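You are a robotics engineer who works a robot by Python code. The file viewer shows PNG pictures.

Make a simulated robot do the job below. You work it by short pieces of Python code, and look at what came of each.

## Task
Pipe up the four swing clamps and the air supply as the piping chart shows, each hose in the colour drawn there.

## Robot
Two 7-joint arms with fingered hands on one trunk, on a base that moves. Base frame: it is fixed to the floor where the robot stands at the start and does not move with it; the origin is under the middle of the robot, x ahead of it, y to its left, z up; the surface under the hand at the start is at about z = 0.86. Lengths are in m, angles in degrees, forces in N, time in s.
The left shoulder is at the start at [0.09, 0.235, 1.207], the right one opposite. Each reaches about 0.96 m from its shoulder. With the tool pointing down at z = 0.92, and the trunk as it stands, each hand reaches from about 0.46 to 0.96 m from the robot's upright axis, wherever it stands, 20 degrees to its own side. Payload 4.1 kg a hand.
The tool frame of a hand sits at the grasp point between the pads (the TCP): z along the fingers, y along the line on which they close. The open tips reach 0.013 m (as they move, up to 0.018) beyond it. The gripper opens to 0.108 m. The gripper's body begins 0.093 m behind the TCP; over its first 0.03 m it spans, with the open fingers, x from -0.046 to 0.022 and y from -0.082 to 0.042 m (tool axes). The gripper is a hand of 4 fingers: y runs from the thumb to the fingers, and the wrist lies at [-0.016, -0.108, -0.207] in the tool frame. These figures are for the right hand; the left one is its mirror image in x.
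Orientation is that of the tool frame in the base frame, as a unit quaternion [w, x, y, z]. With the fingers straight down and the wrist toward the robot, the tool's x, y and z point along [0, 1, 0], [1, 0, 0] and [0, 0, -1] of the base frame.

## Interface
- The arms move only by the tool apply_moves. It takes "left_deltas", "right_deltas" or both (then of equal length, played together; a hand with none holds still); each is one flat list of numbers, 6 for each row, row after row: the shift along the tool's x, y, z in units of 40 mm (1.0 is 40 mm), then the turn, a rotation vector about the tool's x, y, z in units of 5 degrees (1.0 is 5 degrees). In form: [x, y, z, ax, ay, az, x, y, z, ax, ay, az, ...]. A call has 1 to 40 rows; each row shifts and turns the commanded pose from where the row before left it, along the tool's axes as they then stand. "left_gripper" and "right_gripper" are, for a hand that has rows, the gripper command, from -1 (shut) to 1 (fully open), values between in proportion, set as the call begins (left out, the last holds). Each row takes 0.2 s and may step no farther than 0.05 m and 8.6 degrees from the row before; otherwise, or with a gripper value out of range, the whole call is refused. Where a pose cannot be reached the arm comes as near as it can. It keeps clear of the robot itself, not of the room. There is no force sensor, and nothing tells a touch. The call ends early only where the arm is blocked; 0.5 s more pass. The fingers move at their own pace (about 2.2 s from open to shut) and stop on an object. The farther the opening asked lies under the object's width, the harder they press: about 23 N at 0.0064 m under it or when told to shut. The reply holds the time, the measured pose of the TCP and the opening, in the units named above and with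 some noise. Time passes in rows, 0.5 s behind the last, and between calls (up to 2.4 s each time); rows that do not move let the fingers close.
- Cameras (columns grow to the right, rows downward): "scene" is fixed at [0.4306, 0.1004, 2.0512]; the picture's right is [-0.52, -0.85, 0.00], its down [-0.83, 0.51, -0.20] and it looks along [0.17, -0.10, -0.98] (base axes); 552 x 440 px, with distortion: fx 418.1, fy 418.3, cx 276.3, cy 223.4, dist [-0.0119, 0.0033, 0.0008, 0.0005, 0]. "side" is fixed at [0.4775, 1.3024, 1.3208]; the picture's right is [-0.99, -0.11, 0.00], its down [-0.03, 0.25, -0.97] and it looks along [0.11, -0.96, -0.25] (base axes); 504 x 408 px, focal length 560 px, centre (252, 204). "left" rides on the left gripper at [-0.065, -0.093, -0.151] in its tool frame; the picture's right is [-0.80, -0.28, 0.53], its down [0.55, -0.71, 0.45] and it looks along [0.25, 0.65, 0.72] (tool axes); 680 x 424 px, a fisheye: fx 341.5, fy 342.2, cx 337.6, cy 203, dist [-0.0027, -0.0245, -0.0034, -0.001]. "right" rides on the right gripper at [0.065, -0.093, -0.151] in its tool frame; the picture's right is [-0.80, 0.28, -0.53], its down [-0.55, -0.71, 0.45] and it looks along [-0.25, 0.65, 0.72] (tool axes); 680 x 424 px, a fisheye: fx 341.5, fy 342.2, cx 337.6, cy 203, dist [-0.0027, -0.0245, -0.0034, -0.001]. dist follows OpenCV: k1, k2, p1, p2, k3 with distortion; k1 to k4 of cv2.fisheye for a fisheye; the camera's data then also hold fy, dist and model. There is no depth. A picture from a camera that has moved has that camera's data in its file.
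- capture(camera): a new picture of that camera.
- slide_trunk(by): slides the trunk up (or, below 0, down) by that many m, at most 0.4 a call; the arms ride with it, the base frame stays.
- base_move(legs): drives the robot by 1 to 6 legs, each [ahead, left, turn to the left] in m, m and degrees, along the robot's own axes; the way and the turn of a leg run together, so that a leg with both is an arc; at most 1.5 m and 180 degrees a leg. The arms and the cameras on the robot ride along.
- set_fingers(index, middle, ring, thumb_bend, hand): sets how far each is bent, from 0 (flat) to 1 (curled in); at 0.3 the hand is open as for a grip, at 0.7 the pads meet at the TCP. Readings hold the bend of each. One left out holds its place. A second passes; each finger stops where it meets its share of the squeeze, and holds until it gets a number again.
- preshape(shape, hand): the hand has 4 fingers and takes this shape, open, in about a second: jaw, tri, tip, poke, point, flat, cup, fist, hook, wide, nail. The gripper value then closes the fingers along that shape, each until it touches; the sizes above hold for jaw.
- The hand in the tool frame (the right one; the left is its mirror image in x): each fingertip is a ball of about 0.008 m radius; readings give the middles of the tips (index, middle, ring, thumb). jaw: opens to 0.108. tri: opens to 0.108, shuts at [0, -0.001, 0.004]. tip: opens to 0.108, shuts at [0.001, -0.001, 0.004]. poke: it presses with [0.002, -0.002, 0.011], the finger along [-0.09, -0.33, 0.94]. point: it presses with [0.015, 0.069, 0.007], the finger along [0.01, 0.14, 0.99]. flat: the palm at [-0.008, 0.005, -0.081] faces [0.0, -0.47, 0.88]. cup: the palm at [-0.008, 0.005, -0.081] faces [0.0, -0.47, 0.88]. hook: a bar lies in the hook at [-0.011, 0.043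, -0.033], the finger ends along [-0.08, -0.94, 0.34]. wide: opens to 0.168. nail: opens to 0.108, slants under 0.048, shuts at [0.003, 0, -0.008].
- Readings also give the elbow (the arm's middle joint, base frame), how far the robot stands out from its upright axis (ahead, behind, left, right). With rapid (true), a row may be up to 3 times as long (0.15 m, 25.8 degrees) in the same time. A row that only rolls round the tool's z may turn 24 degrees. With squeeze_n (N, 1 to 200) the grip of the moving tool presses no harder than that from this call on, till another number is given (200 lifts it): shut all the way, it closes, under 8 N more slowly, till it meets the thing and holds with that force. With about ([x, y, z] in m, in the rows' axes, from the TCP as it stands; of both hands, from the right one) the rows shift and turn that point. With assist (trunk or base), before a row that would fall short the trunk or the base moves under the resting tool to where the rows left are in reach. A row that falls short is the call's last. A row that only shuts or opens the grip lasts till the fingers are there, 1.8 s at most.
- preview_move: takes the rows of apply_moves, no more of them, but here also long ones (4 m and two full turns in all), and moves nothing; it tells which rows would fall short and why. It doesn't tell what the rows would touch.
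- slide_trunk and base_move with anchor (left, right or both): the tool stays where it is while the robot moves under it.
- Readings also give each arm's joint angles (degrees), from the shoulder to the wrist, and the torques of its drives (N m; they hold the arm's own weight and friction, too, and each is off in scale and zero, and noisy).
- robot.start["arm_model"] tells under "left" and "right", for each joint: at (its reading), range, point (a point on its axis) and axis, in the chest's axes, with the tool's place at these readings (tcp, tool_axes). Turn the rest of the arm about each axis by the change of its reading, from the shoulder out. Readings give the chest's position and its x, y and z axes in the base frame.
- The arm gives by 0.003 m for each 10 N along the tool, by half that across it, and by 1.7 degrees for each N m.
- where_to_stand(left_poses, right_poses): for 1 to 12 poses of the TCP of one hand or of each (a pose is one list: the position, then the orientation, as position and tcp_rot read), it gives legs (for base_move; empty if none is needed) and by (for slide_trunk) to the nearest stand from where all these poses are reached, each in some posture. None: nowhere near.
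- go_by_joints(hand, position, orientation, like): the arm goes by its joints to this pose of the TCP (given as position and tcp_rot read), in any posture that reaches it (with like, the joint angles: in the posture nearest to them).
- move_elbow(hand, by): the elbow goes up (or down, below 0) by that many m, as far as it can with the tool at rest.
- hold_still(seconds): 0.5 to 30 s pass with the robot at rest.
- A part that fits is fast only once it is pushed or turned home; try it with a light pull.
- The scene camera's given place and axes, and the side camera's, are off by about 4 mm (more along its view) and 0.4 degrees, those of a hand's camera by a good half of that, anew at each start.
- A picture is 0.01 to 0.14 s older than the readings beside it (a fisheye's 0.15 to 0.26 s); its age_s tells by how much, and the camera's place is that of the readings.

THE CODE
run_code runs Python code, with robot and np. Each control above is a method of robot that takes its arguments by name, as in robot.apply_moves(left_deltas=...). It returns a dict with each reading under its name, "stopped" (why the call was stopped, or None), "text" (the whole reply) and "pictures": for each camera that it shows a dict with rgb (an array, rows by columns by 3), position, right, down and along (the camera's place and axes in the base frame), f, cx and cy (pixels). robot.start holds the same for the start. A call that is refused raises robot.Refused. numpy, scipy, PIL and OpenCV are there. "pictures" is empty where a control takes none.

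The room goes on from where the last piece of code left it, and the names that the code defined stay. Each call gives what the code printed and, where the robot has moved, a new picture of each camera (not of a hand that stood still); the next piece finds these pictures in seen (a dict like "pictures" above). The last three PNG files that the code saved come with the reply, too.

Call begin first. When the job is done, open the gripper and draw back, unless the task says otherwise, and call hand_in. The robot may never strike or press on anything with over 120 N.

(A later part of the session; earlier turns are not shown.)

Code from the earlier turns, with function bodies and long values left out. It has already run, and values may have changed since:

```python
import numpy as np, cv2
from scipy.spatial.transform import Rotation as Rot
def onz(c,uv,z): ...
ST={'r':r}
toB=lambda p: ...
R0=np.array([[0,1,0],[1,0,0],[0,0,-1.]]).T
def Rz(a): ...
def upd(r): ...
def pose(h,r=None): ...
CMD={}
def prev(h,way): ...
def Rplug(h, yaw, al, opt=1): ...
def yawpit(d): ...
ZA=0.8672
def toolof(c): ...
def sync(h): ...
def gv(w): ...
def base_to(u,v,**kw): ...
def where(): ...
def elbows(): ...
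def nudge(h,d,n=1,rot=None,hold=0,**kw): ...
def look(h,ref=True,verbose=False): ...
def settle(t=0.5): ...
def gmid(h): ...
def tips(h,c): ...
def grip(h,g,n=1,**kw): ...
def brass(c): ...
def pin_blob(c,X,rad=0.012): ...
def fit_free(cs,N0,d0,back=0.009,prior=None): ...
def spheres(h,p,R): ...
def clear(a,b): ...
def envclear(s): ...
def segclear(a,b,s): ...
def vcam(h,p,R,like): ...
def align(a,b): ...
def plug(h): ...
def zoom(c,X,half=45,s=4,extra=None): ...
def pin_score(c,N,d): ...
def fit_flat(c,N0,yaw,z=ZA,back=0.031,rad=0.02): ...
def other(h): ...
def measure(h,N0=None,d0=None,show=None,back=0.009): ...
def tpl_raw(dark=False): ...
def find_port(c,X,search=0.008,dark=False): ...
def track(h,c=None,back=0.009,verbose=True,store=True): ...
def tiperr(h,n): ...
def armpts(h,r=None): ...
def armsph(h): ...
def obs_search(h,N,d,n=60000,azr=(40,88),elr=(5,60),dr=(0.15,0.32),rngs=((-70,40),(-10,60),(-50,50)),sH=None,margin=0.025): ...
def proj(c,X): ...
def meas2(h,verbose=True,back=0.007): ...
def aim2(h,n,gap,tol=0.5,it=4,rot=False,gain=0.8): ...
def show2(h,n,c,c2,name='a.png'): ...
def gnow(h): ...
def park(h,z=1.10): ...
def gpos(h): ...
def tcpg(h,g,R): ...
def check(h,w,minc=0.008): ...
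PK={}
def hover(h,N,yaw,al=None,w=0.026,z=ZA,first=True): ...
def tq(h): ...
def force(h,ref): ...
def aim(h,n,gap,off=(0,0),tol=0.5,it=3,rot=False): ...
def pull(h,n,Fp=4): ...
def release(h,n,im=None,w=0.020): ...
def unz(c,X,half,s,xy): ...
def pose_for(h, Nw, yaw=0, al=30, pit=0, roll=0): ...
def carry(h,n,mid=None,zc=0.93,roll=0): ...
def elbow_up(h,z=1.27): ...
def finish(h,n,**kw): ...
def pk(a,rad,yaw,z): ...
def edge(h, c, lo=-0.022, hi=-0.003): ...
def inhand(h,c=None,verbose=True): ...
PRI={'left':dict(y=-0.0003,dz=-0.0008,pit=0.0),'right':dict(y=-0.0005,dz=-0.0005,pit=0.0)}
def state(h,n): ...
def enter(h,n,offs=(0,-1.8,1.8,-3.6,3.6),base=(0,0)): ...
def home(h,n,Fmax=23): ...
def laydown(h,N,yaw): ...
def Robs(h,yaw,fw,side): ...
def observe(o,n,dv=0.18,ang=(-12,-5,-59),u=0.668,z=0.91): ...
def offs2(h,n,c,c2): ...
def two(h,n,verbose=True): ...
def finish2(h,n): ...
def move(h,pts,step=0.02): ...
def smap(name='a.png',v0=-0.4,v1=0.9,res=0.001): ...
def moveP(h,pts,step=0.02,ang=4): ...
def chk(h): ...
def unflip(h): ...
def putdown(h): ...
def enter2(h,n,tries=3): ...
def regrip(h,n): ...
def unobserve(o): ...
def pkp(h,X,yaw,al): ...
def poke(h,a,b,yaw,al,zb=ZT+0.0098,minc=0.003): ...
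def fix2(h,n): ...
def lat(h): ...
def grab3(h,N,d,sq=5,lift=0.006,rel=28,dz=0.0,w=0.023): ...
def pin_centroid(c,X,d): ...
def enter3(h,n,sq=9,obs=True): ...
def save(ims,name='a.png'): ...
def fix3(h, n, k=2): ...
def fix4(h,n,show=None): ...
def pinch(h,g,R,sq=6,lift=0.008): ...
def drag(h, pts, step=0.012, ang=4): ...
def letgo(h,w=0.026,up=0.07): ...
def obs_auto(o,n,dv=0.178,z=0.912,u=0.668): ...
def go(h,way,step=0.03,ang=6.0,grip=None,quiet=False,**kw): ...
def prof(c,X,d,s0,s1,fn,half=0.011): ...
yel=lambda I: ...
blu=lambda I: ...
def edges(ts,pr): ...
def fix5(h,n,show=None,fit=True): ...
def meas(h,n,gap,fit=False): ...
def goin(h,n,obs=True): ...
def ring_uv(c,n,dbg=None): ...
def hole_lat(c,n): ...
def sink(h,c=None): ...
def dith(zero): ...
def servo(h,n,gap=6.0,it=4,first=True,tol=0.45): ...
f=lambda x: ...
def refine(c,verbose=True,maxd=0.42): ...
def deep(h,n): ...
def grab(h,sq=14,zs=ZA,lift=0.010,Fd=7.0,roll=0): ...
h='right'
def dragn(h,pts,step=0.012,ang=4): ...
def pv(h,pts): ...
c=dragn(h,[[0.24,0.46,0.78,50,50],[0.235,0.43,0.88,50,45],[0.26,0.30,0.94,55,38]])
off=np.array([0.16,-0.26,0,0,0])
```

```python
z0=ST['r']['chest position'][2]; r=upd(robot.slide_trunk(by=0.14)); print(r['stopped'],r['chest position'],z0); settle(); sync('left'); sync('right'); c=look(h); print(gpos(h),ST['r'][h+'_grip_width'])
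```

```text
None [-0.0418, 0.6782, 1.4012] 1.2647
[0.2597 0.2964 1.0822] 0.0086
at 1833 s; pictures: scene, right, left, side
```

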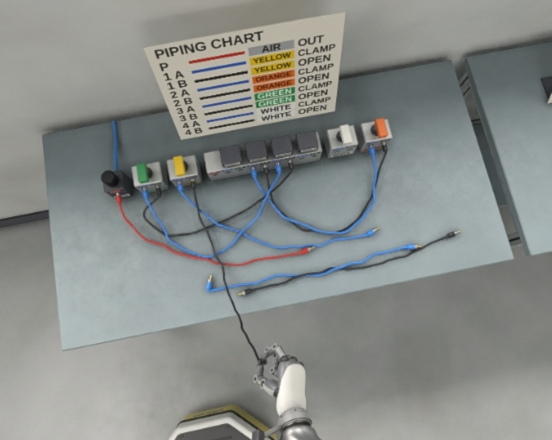

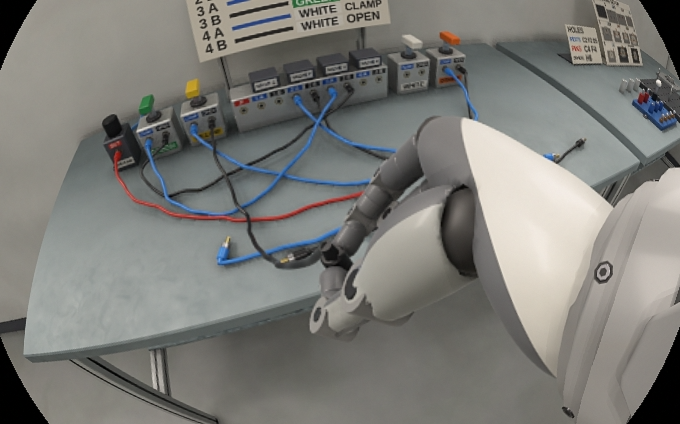

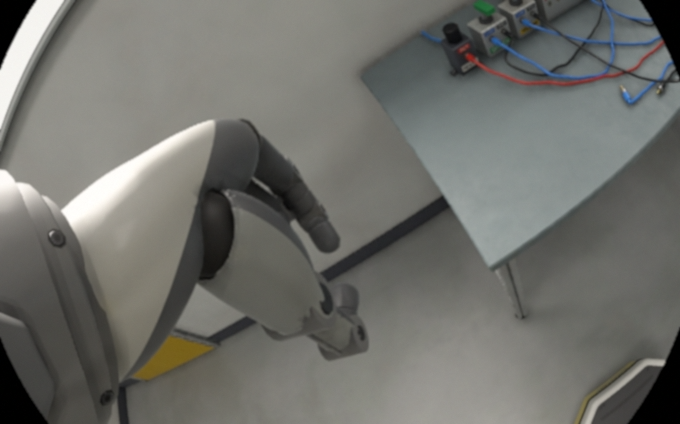

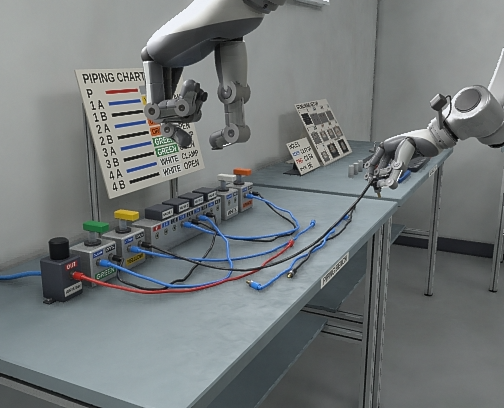

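```python
base_to(-0.12,0.365); c=look(h); print(gpos(h),ST['r'][h+'_grip_width'])
for fin in [(90,10),(100,5),(110,0),(90,0),(80,10)]:
    pts=[np.array([0.52,-0.0,1.03,(55+fin[0])/2,22]),np.array([0.62,0.0,0.96,*fin]),np.array([0.655,0.03,0.875,*fin])]
    print(fin,pv(h,pts))
save([zoom(c,toolof(c)[0],half=60,s=4,extra=tips(h,c))])
```

```text
base [-0.118  0.358  0.3  ]
[0.423 0.037 1.082] 0.0093
(90, 10) right hand would fall short: row 3 (row 3: joint 7 at its end (1 is at the shoulder); short by 0.07 m and 0.0 degrees; another posture of the arm reaches the last pose; with assist the robot looks for
(100, 5) right hand would fall short: row 4, 5 (row 4: joint 7 at its end (1 is at the shoulder); short by 0.022 m and 5.0 degrees; another posture of the arm reaches the last pose; with assist the robot looks
(110, 0) right hand would fall short: row 4, 5 (row 4: joint 7 at its end (1 is at the shoulder); short by 0.053 m and 15.0 degrees; another posture of the arm reaches the last pose; with assist the robot look
(90, 0) every row is in reach
(80, 10) every row is in reach
at 1837 s; pictures: scene, right, left, side, a.png
```

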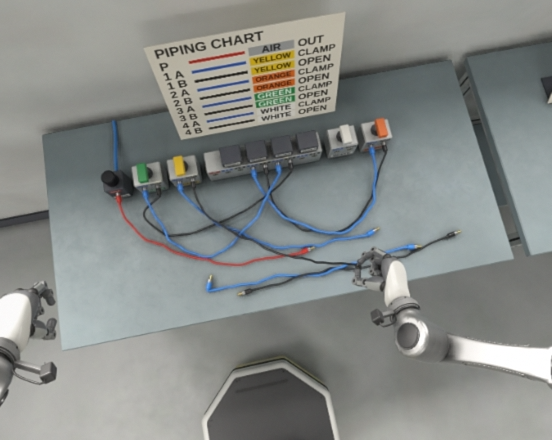

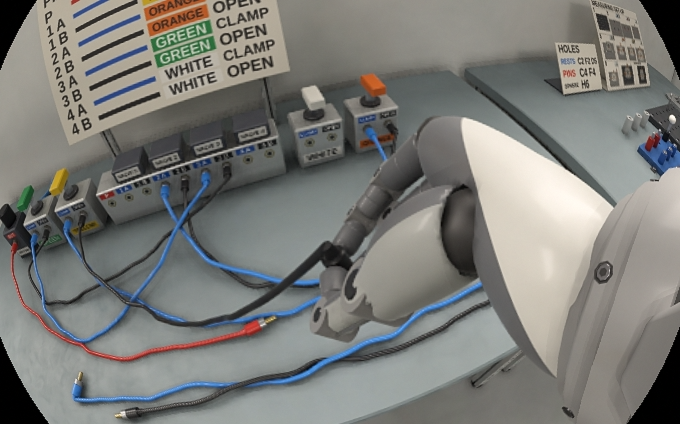

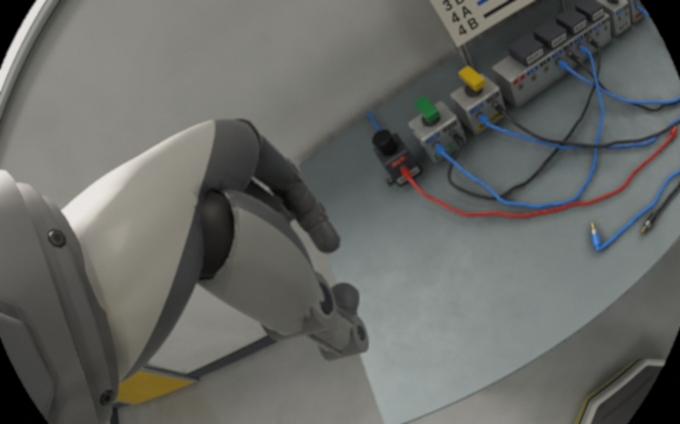

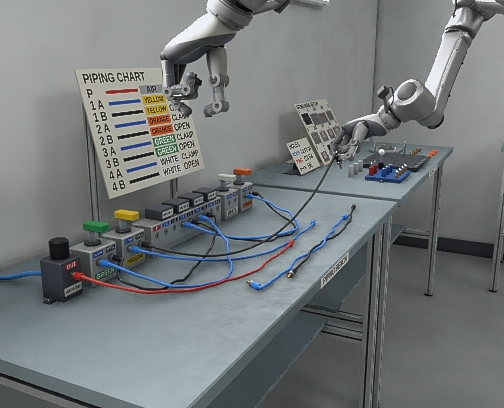

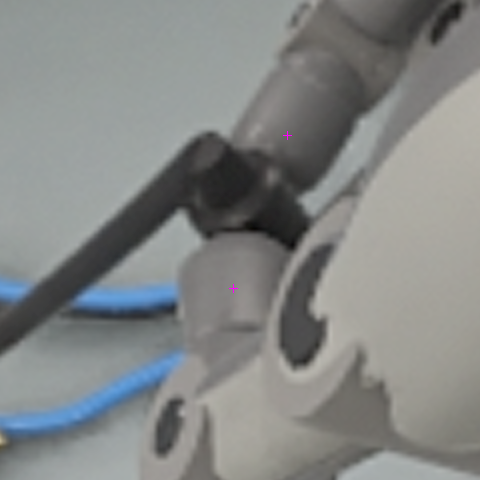

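```python
pts=[[0.52,0.0,1.03,72,16],[0.60,-0.02,0.97,88,0],[0.645,0.0,0.895,90,-5]]
print(pv(h,pts),pv(h,pts+[[0.645,0.0,0.868,90,-5]]))
if not pv(h,pts).startswith('every'): pts[-1][4]=0
c=dragn(h,pts); c=look(h); print(gpos(h)); save([zoom(c,toolof(c)[0],half=80,s=3,extra=tips(h,c))])
```

```text
right hand would fall short: row 1, 2, 3, 4 (row 1: joint 3, 7 at its end (1 is at the shoulder); short by 0.008 m and 3.0 degrees; another posture of the arm reaches the last pose; with assist the ro right hand would fall short: row 1, 2, 3, 4 (row 1: joint 3, 7 at its end (1 is at the shoulder); short by 0.008 m and 3.0 degrees; another posture of the arm reaches the last pose; with assist the ro
right hand would fall short: row 1, 2, 3 (row 1: joint 3, 7 at its end (1 is at the shoulder); short by 0.008 m and 3.0 degrees; another posture of the arm reaches the last pose; with assist the robot looks for a place from which the rows are in reach)
right fingertips at the last pose, as now bent (base frame): [[0.617, -0.229, 0.895], [0.598, -0.233, 0.95], [0.59, -0.25, 0.958], [0.593, -0.22, 0.896]]
Traceback (most recent call last):
  File "code212", line 4, in <module>
    c=dragn(h,pts); c=look(h); print(gpos(h)); save([zoom(c,toolof(c)[0],half=80,s=3,extra=tips(h,c))])
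  File "code206", line 3, in dragn
    r=go(h,w,step=step,ang=ang,quiet=True); settle(); c=look(h,False); print('at',gpos(h).round(3),'w',ST['r'][h+'_grip_width'],r['stopped'],elbows()[h],ST['r'][h+'_joint angles']); return c
  File "code154", line 7, in go
    if not t.startswith('every'): print(t[:500]); raise Exception('out of reach')
                                                  ^^^^^^^^^^^^^^^^^^^^^^^^^^^^^^^
Exception: out of reach
at 1837 s; pictures: scene, side
```

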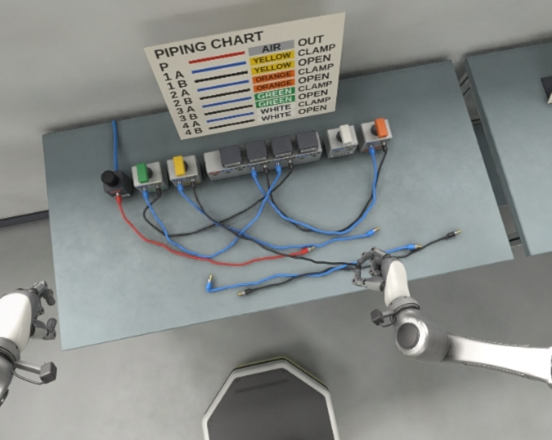

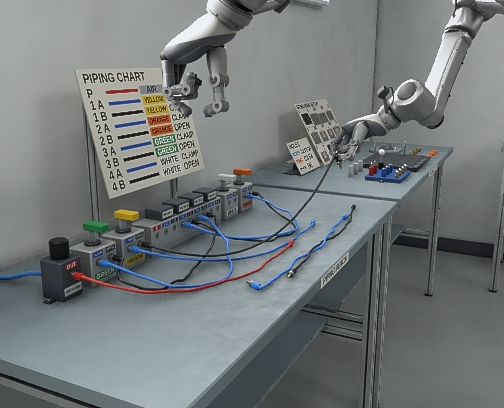

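```python
for fin in [(80,5),(75,0),(82,0),(70,5)]:
    pts=[[0.54,0.01,1.02,60,25],[0.62,0.0,0.96,fin[0]-5,10],[0.645,0.005,0.895,*fin]]
    t=pv(h,pts+[[0.645,0.005,0.868,*fin]]); print(fin,t)
    if t.startswith('every'): break
c=dragn(h,pts); c=look(h); print(gpos(h)); save([zoom(c,toolof(c)[0],half=80,s=3,extra=tips(h,c))])
```

```text
(80, 5) every row is in reach
at [0.646 0.006 0.894] w 0.0088 None [ 0.312 -0.042  1.348] [74.5, 42.8, -139.8, 52.8, -31.1, -2.0, -172.7]
[0.6461 0.0058 0.8936]
at 1843 s; pictures: scene, right, side, a.png
```

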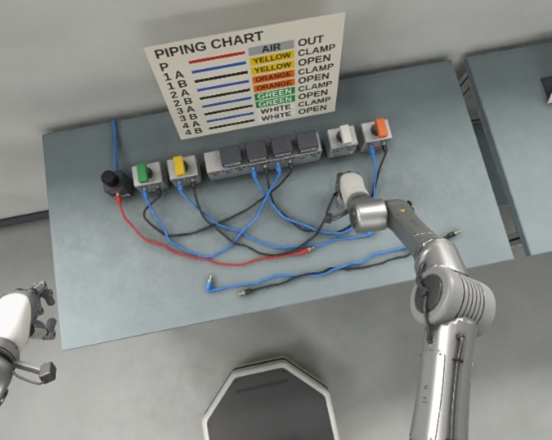

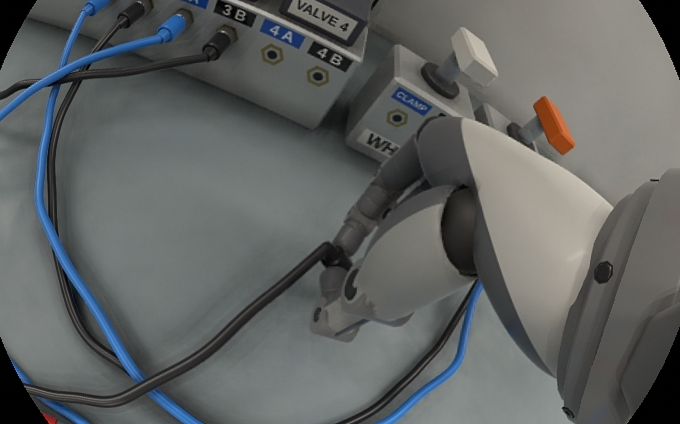

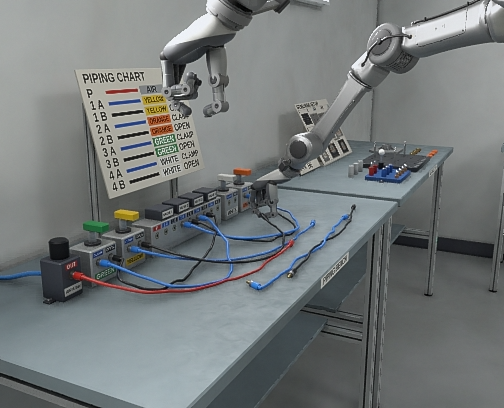

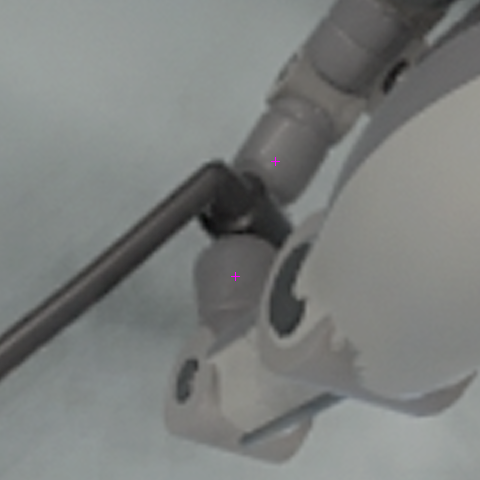

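```python
p,R=CMD[h]; ref=tq(h)
go(h,[(p+[0,0,-0.021],R)],step=0.004,quiet=True); settle(); c=look(h); print(gpos(h),force(h,ref).round(1),ST['r'][h+'_grip_width'])
im0=zoom(c,toolof(c)[0],half=80,s=3)
grip(h,gv(0.028),2); settle(); look(h); p,R=CMD[h]
go(h,[(p+[0,0,0.02],R),(p+[0,0,0.10],R)],step=0.012,quiet=True); settle(); c=look(h)
print(ST['r'][h+'_joint angles'])
save([im0,zoom(c,[0.645,0,ZA],half=80,s=3)])
```

```text
[0.6454 0.0046 0.8734] [ 0.4 -0.9 -2.2] 0.0081
[87.9, 46.7, -148.8, 64.7, -36.8, -2.1, -162.3]
at 1851 s; pictures: scene, right, side, a.png
```

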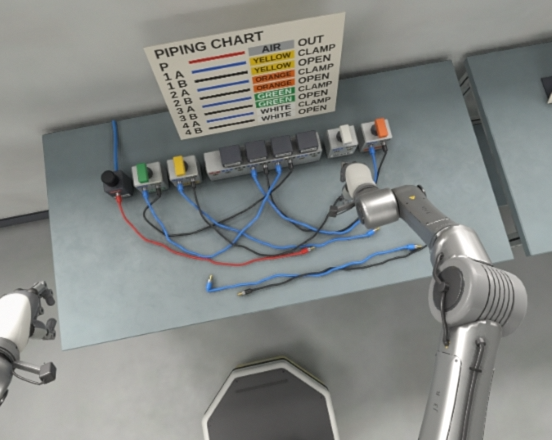

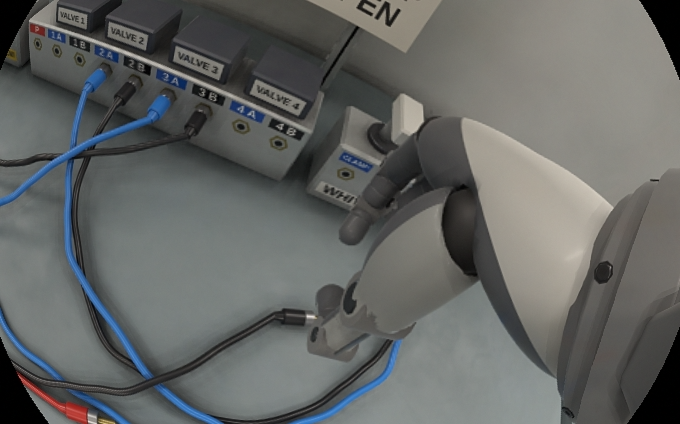

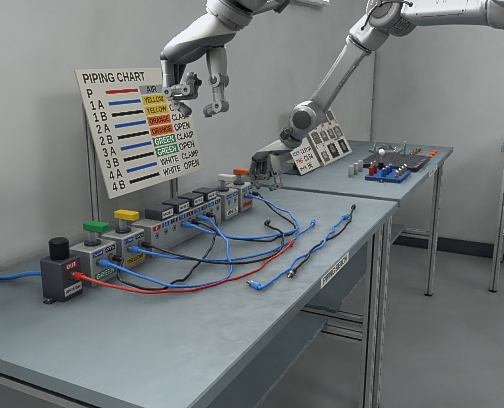

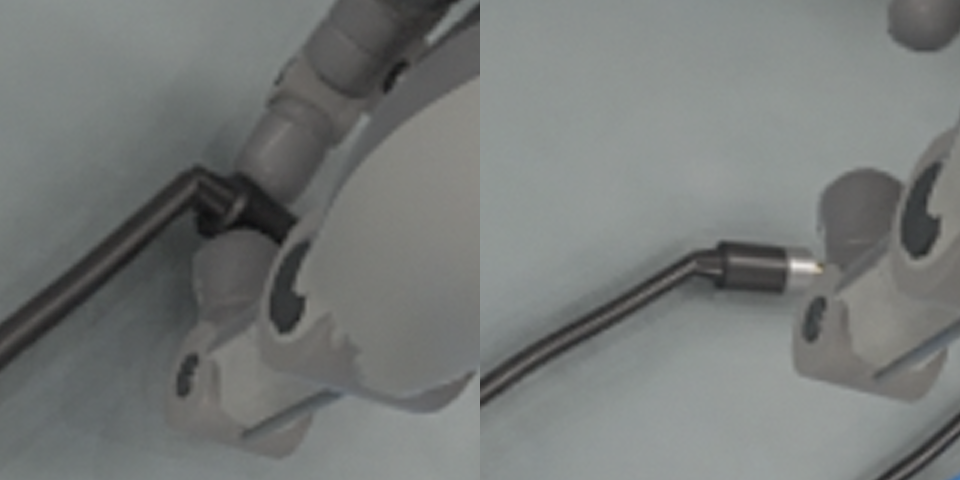

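```python
print(onz(c,unz(c,[0.645,0,ZA],80,3,(820-480,268)),ZA),onz(c,unz(c,[0.645,0,ZA],80,3,(722-480,265)),ZA))
p,R=CMD[h]; go(h,[(p+[-0.06,0,0.12],R)],step=0.03,quiet=True); settle()
b=where(); tp=np.array([b[0]+0.56,b[1]-0.30,1.24])
q=Rot.from_matrix(Rz(-20.3)@R0).as_quat(); q=[float(q[3]),*map(float,q[:3])]
print(ST['r']['left_tcp_rot'],q)
r=upd(robot.go_by_joints(hand=h,position=[float(x) for x in toB(tp)],orientation=q,like=[90,87,-90,118,-108,57,-120])); print(r['stopped'],r[h+'_joint angles'],elbows())
r=upd(robot.slide_trunk(by=-0.14)); settle(); sync('left'); sync('right'); print(r['chest position'],pose('left')[0],pose('right')[0])
smap()
```

```text
[[ 0.6464 -0.0293  0.8672]] [[ 0.6389 -0.0015  0.8672]]
[0.001, 0.82, 0.572, 0.0] [0.0, 0.8206508549844007, 0.571429938149352, 0.0]
None [91.7, 89.9, -88.1, 119.1, -107.3, 57.0, -122.0] {'left': array([0.135, 0.943, 1.471]), 'right': array([ 0.123, -0.205,  1.53 ])}
[0.0219, 0.379, 1.2596] [0.4461 0.6644 1.0969] [0.4407 0.0584 1.1001]
at 1858 s; pictures: scene, right, left, side, a.png
```

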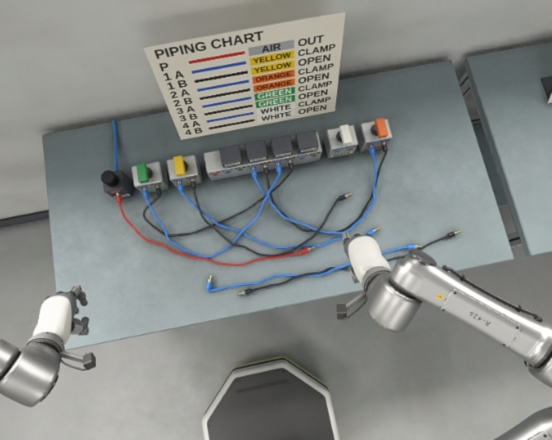

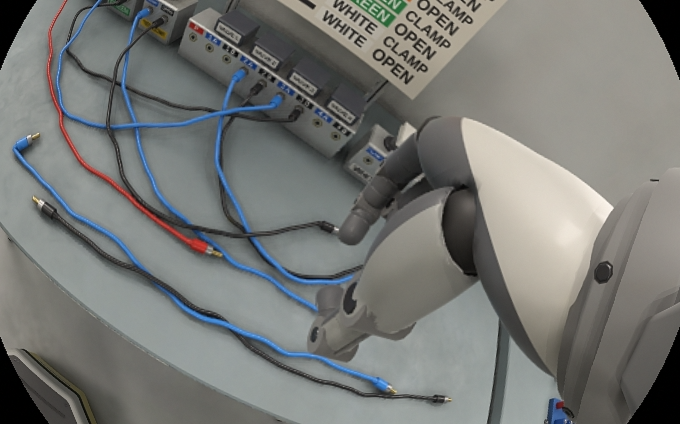

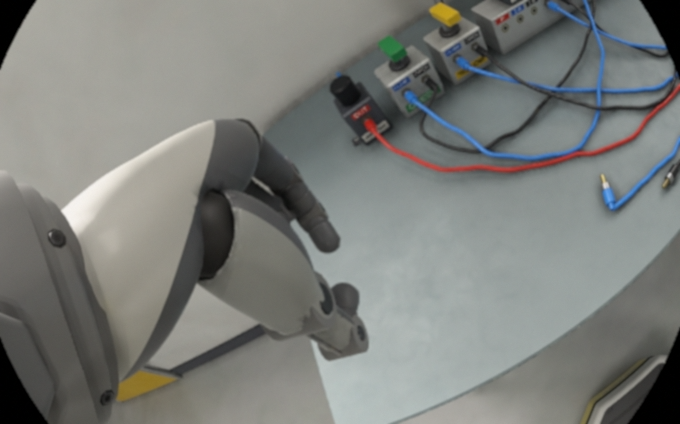

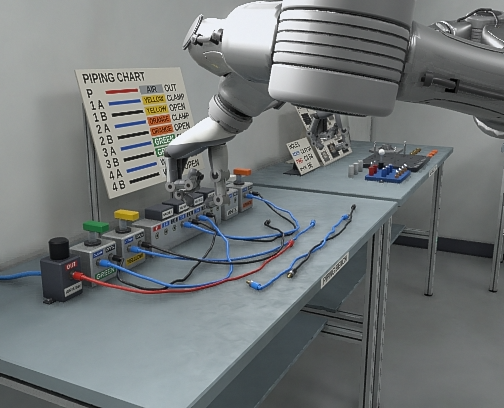

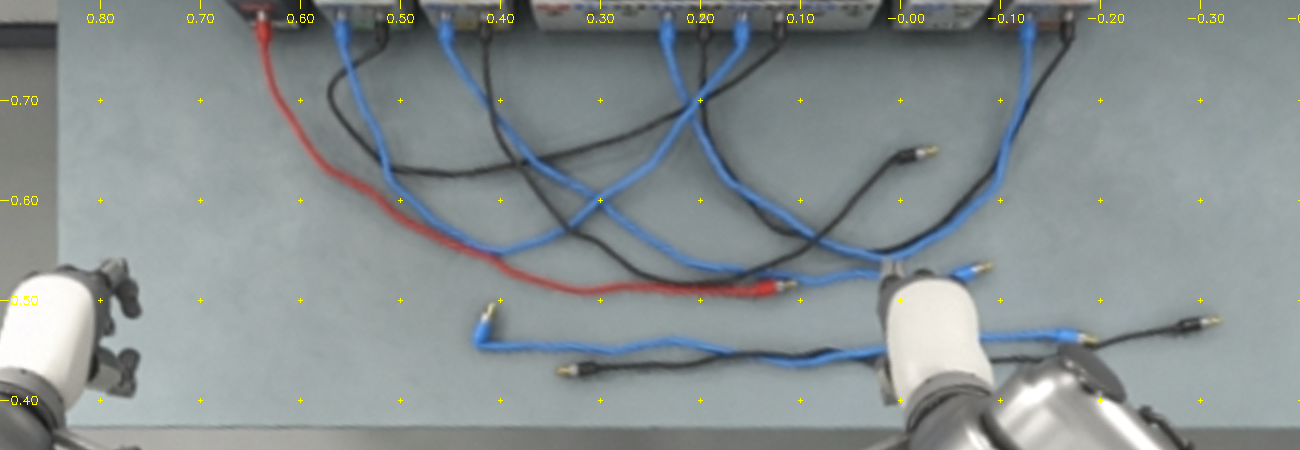

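```python
p,R=CMD['right']; go('right',[(p+[-0.02,-0.10,0.02],R)],step=0.04,quiet=True,grip=gv(0.022))
base_to(-0.03,0.135)
h='left'; hover(h,[0.645,-0.026],-76,al=30,w=0.021)
```

```text
base [-0.028  0.131  0.1  ]
far fit [ 0.6444 -0.0256  0.8672] -77.2 0.49
near fit [ 0.6427 -0.0259  0.8672] -73.2 0.57 elbow [0.407 0.395 1.104] [62.1, 17.9, -65.6, 78.8, -154.5, 60.0, -77.8]
at 1868 s; pictures: scene, right, left, side, a.png
```

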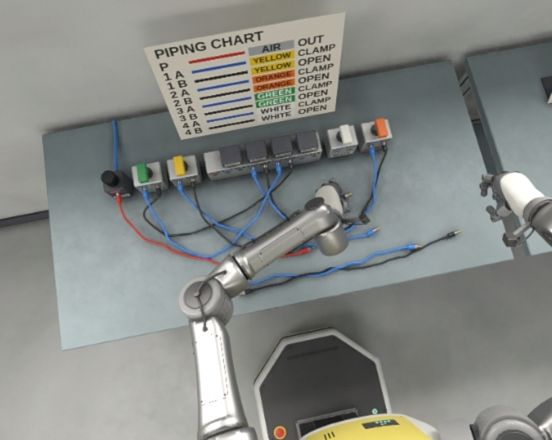

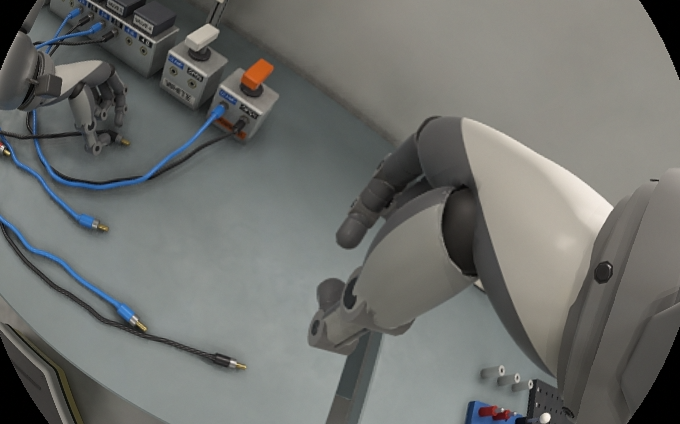

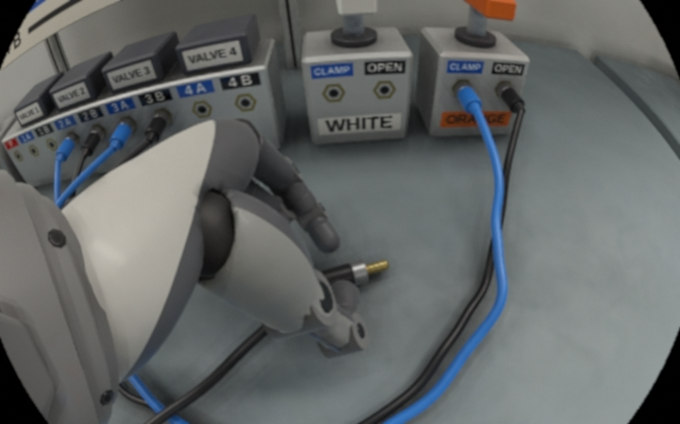

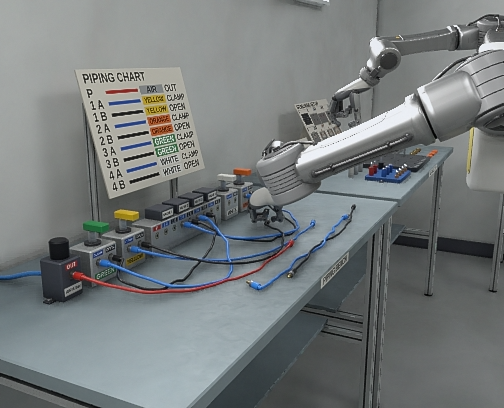

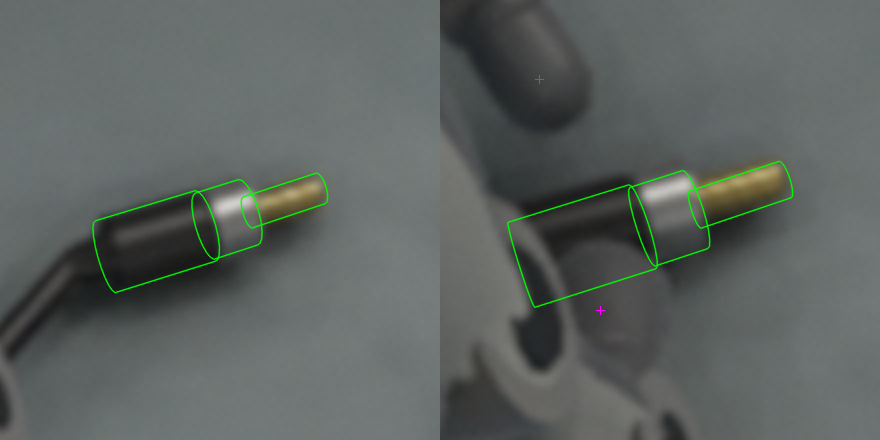

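```python
elbow_up(h,1.24)
c=look(h); N2,yaw2,q=fit_flat(c,PK[h][0],PK[h][1],ZA,back=0.014,rad=0.008); print(N2,yaw2,q)
PK[h]=((N2+[0.6444,-0.0256,ZA])/2,-76,30)
q=grab(h,sq=14)
```

```text
elbow [0.444 0.344 1.241] [86.0, 16.9, -99.8, 76.1, -141.5, 46.4, -47.9]
[ 0.6429 -0.0261  0.8672] -73.3803730140252 0.6
down [-0.5 -0.6  2.6] F [-0.7 -0.2 -7.5]
shut w 0.0126 [-1.4 -1.2  1.3]
inhand ahead,y,up mm [20.2 -2.9 -0.4] yaw,pit [1.5 0.1] iou 0.6 w 0.0085 edge [-7.8  0.7]
  sink -6.4 mm, w 0.0085, tips [[-3.3, 11.6, -7.3], [-0.8, -13.2, -8.9]] iou 0.57
at 1876 s; pictures: scene, left, side, b.png
```

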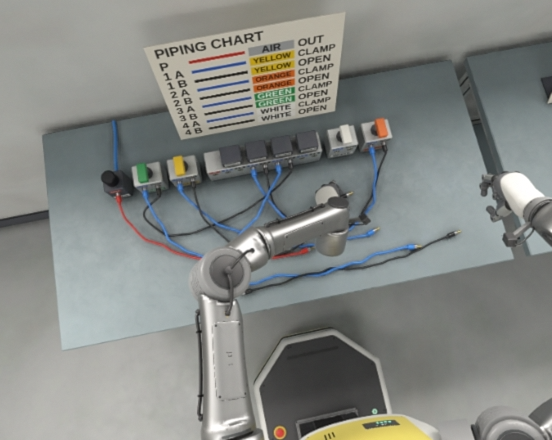

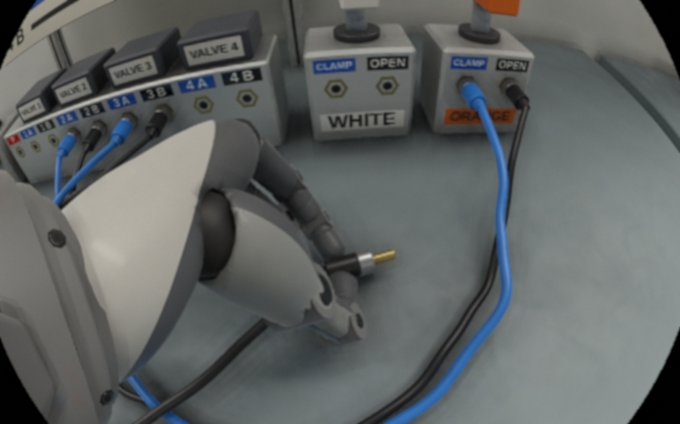

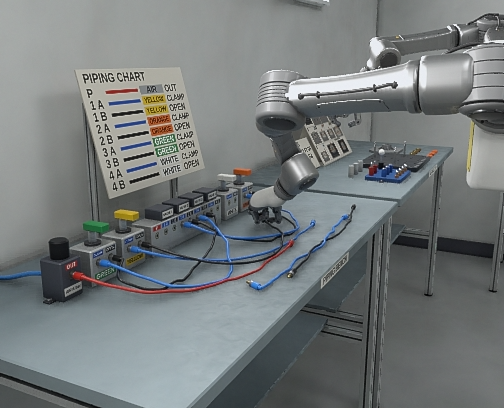

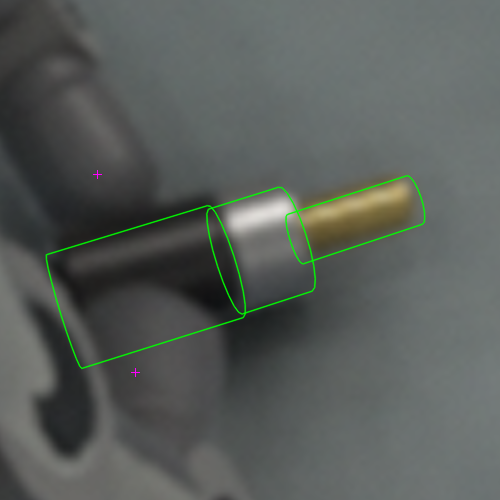

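```python
for k in range(2): settle(); sink(h)
print(PRI)
```

```text
sink -7.1 mm, w 0.0085, tips [[-3.3, 11.6, -7.3], [-0.8, -13.2, -8.9]] iou 0.56
  sink -6.5 mm, w 0.0085, tips [[-3.3, 11.6, -7.3], [-0.8, -13.2, -8.9]] iou 0.57
{'left': {'y': -0.0003, 'dz': -0.0008, 'pit': 0.0}, 'right': {'y': -0.0005, 'dz': -0.0005, 'pit': 0.0}}
at 1877 s; pictures: scene, side
```

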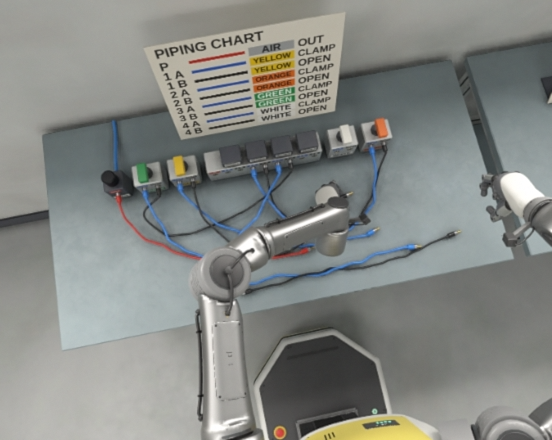

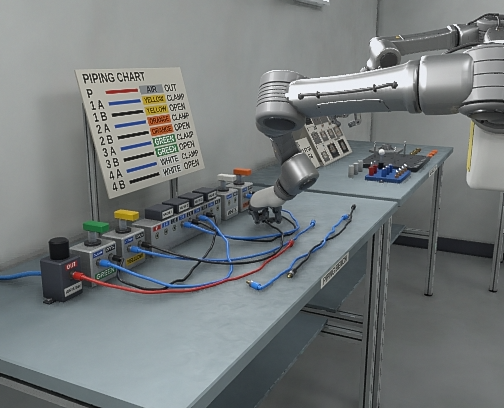

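```python
N,d=plug(h); yaw=yawpit(d)[0]; letgo(h,w=0.021,up=0.016)
hover(h,N[:2],yaw,al=30,w=0.021,first=False); q=grab(h,sq=14,Fd=9)
```

```text
near fit [ 0.644  -0.0323  0.8672] -62.1 0.53 elbow [0.441 0.34  1.24 ] [85.6, 16.3, -99.0, 77.1, -143.0, 50.0, -45.4]
near fit not used
down [-0.4  0.8  3.6] F [  2.   -1.6 -11.8]
shut w 0.0119 [-1.2 -0.2  1.4]
inhand ahead,y,up mm [27.1 -1.4 -0.2] yaw,pit [19.8  1.5] iou 0.43 w 0.0092 edge [-7.8  0.6]
  sink -3.0 mm, w 0.0092, tips [[-2.6, 11.8, -7.6], [-2.3, -12.7, -8.1]] iou 0.45
at 1891 s; pictures: scene, side, a.png, b.png
```

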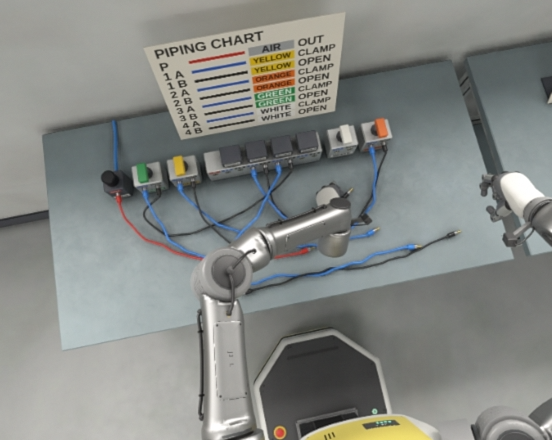

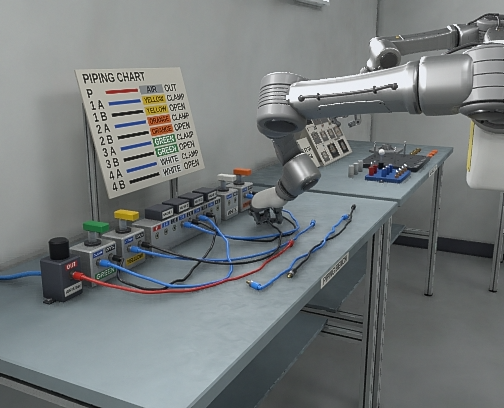

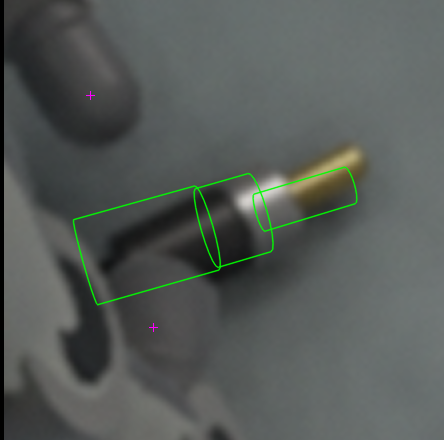

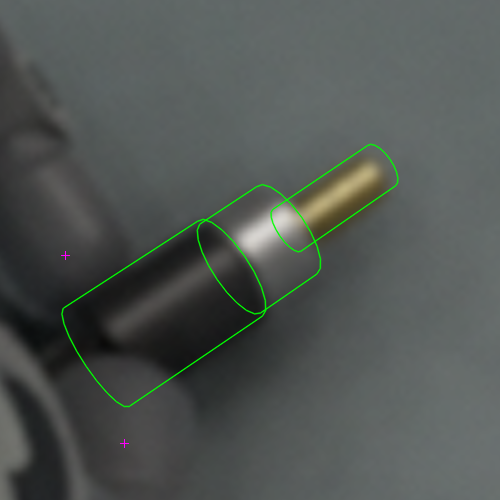

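```python
N,d=plug(h); yaw=yawpit(d)[0]; print(N,yaw); letgo(h,w=0.023,up=0.03)
hover(h,N[:2],yaw,al=30,w=0.021,first=True)
```

```text
[ 0.6516 -0.0333  0.8745] -55.47978279482305
far fit [ 0.6475 -0.036   0.8672] -55.6 0.5
near fit [ 0.6475 -0.0362  0.8672] -56.5 0.59 elbow [0.438 0.296 1.228] [85.7, 9.3, -96.4, 71.7, -140.2, 66.8, -34.5]
at 1899 s; pictures: scene, left, side, a.png
```

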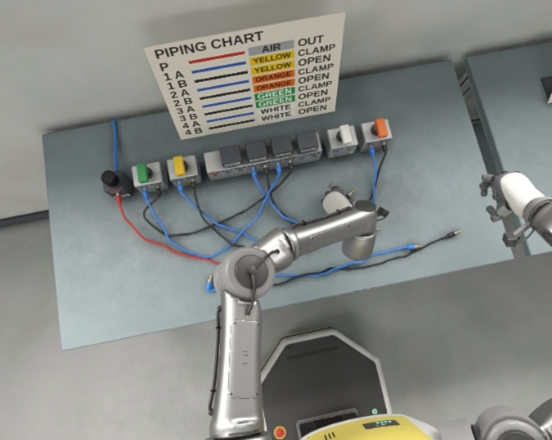

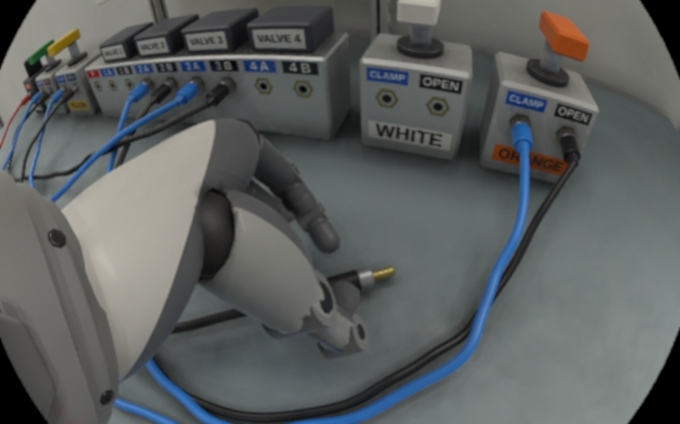

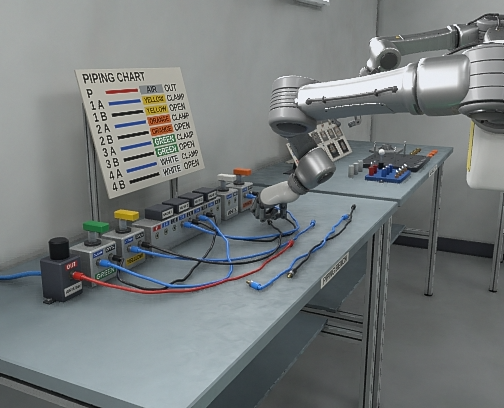

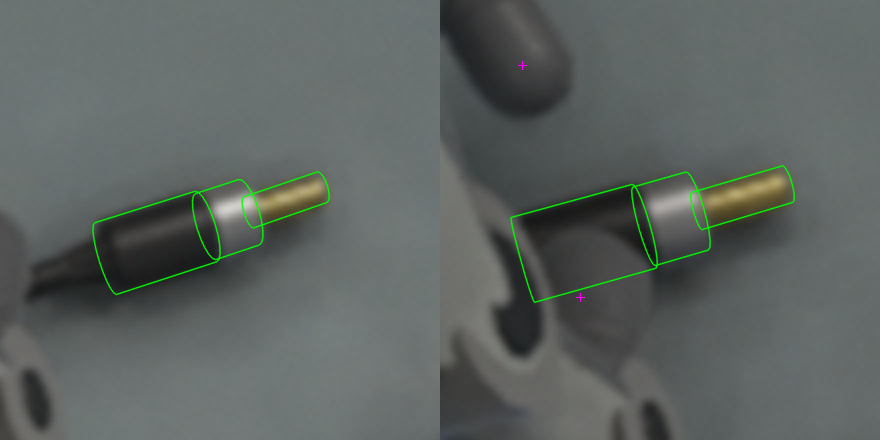

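```python
q=grab(h,sq=14); s,_=sink(h); n='1B'
if q>0.45 and s>-5.5:
    carry(h,n,mid=[[0.665,0.07,0.93,-35],[0.68,0.19,0.935,-10]],zc=0.93,roll=25); sink(h)
```

```text
down [-0.8 -0.5  2.7] F [-2.1  1.1 -9.8]
shut w 0.0134 [-1.9 -0.6  1. ]
inhand ahead,y,up mm [19.6 -1.9 -0.3] yaw,pit [-0.1 -0. ] iou 0.61 w 0.0107 edge [-7.8  0.7]
  sink -5.3 mm, w 0.0107, tips [[-3.5, 11.4, -7.2], [-1.5, -13.1, -9.0]] iou 0.59
  sink -5.3 mm, w 0.0107, tips [[-3.5, 11.4, -7.2], [-1.5, -13.1, -9.0]] iou 0.6
left ['P', '1A', '1B'] shift mm [-0.1  0.8  0.6] deg [ 0.04 -0.01 -0.  ] res 0.19
inhand ahead,y,up mm [19.9 -1.1 -0.2] yaw,pit [2.8 0.2] iou 0.81 w 0.0089 edge [-8.4  0.7]
tip [-9.7 -0.1 -3.9] [0.424 0.487 1.228] [76.6, 36.5, -84.9, 70.5, -120.8, 70.9, -15.8]
  sink -1.0 mm, w 0.0089, tips [[-2.6, 10.8, -8.5], [-1.1, -14.2, -9.0]] iou 0.81
at 1911 s; pictures: scene, left, side, b.png, c.png
```

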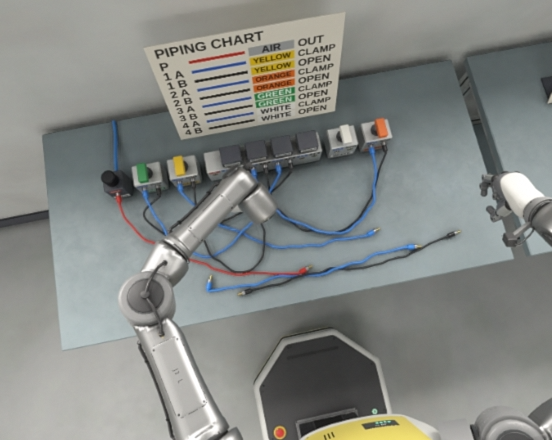

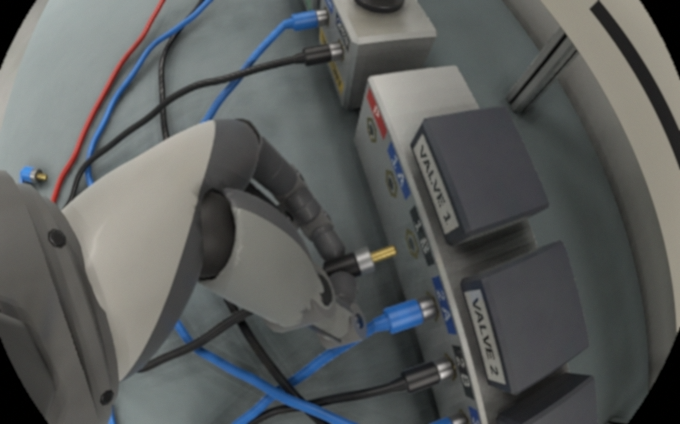

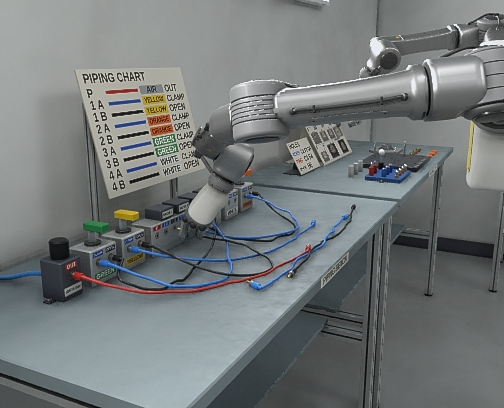

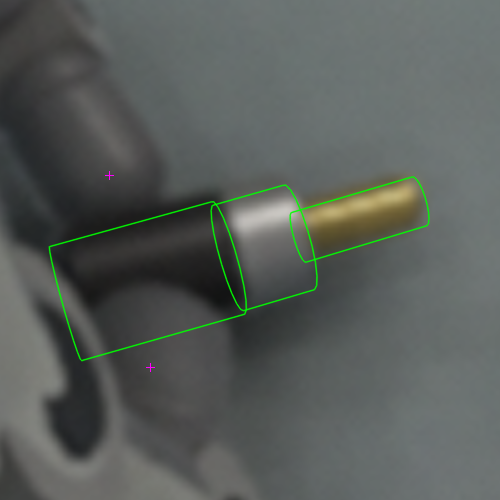

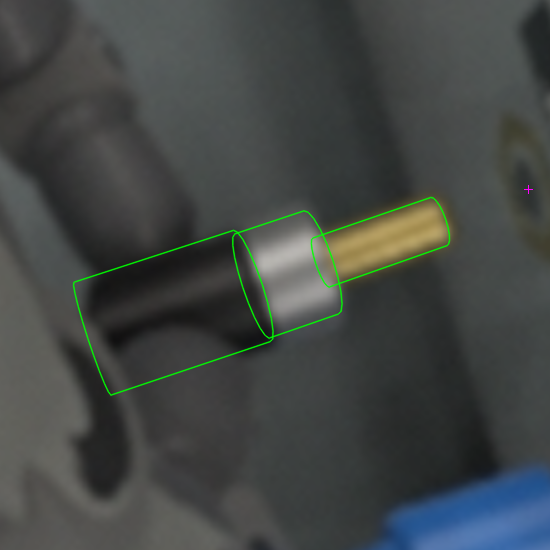

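```python
aim(h,n,0.010,rot=True,it=1); obs_auto(other(h),n,z=0.925,u=0.66,dv=0.17); fix2(h,n); e=servo(h,n,gap=6.5,it=4); print(e)
```

```text
aim 1 [-10.4  -0.1   1.4] [ 0.3 -0.2]
observer (-12, -5, -59) 0.128 [ 0.318 -0.285  1.053] [42.2, 37.3, -49.6, 68.8, -67.3, 33.6, -171.7]
inhand ahead,y,up mm [19.9 -1.  -0.1] yaw,pit [2.6 0.2] iou 0.79 w 0.0087 edge [-8.4  0.8]
 fix2 along ray mm -2.7 two [0.4 4.3] q 0.79 0.4
 fix2 along ray mm -0.2 two [0.4 4.3] q 0.79 0.39
 fix5 tip [-10.7   0.6   5.1] dir [0.8 6.7] prof [0.1 0.1] 6.5/0.53 7.1/0.37 w 0.0087
   hole [(-0.01, 0.31), (0.09, 0.68)] e [-4.2  0.6  5. ] lat [-1.01  4.63]
  sink -1.8 mm, w 0.0087, tips [[-3.3, 11.0, -7.0], [-1.1, -14.2, -9.0]] iou 0.83
 fix5 tip [-6.7  0.2  0.2] dir [0.8 6.6] prof [-0.1 -0.3] 6.4/0.53 7.3/0.38 w 0.0087
   hole [(0.15, 0.32), (-0.13, 0.66)] e [-0.2  0.3  0.3] lat [-0.31  0.38]
  sink -2.0 mm, w 0.0087, tips [[-3.3, 11.0, -7.0], [-1.1, -14.2, -9.0]] iou 0.82
0.2909204701947383
at 1918 s; pictures: scene, right, left, side, e.png
```

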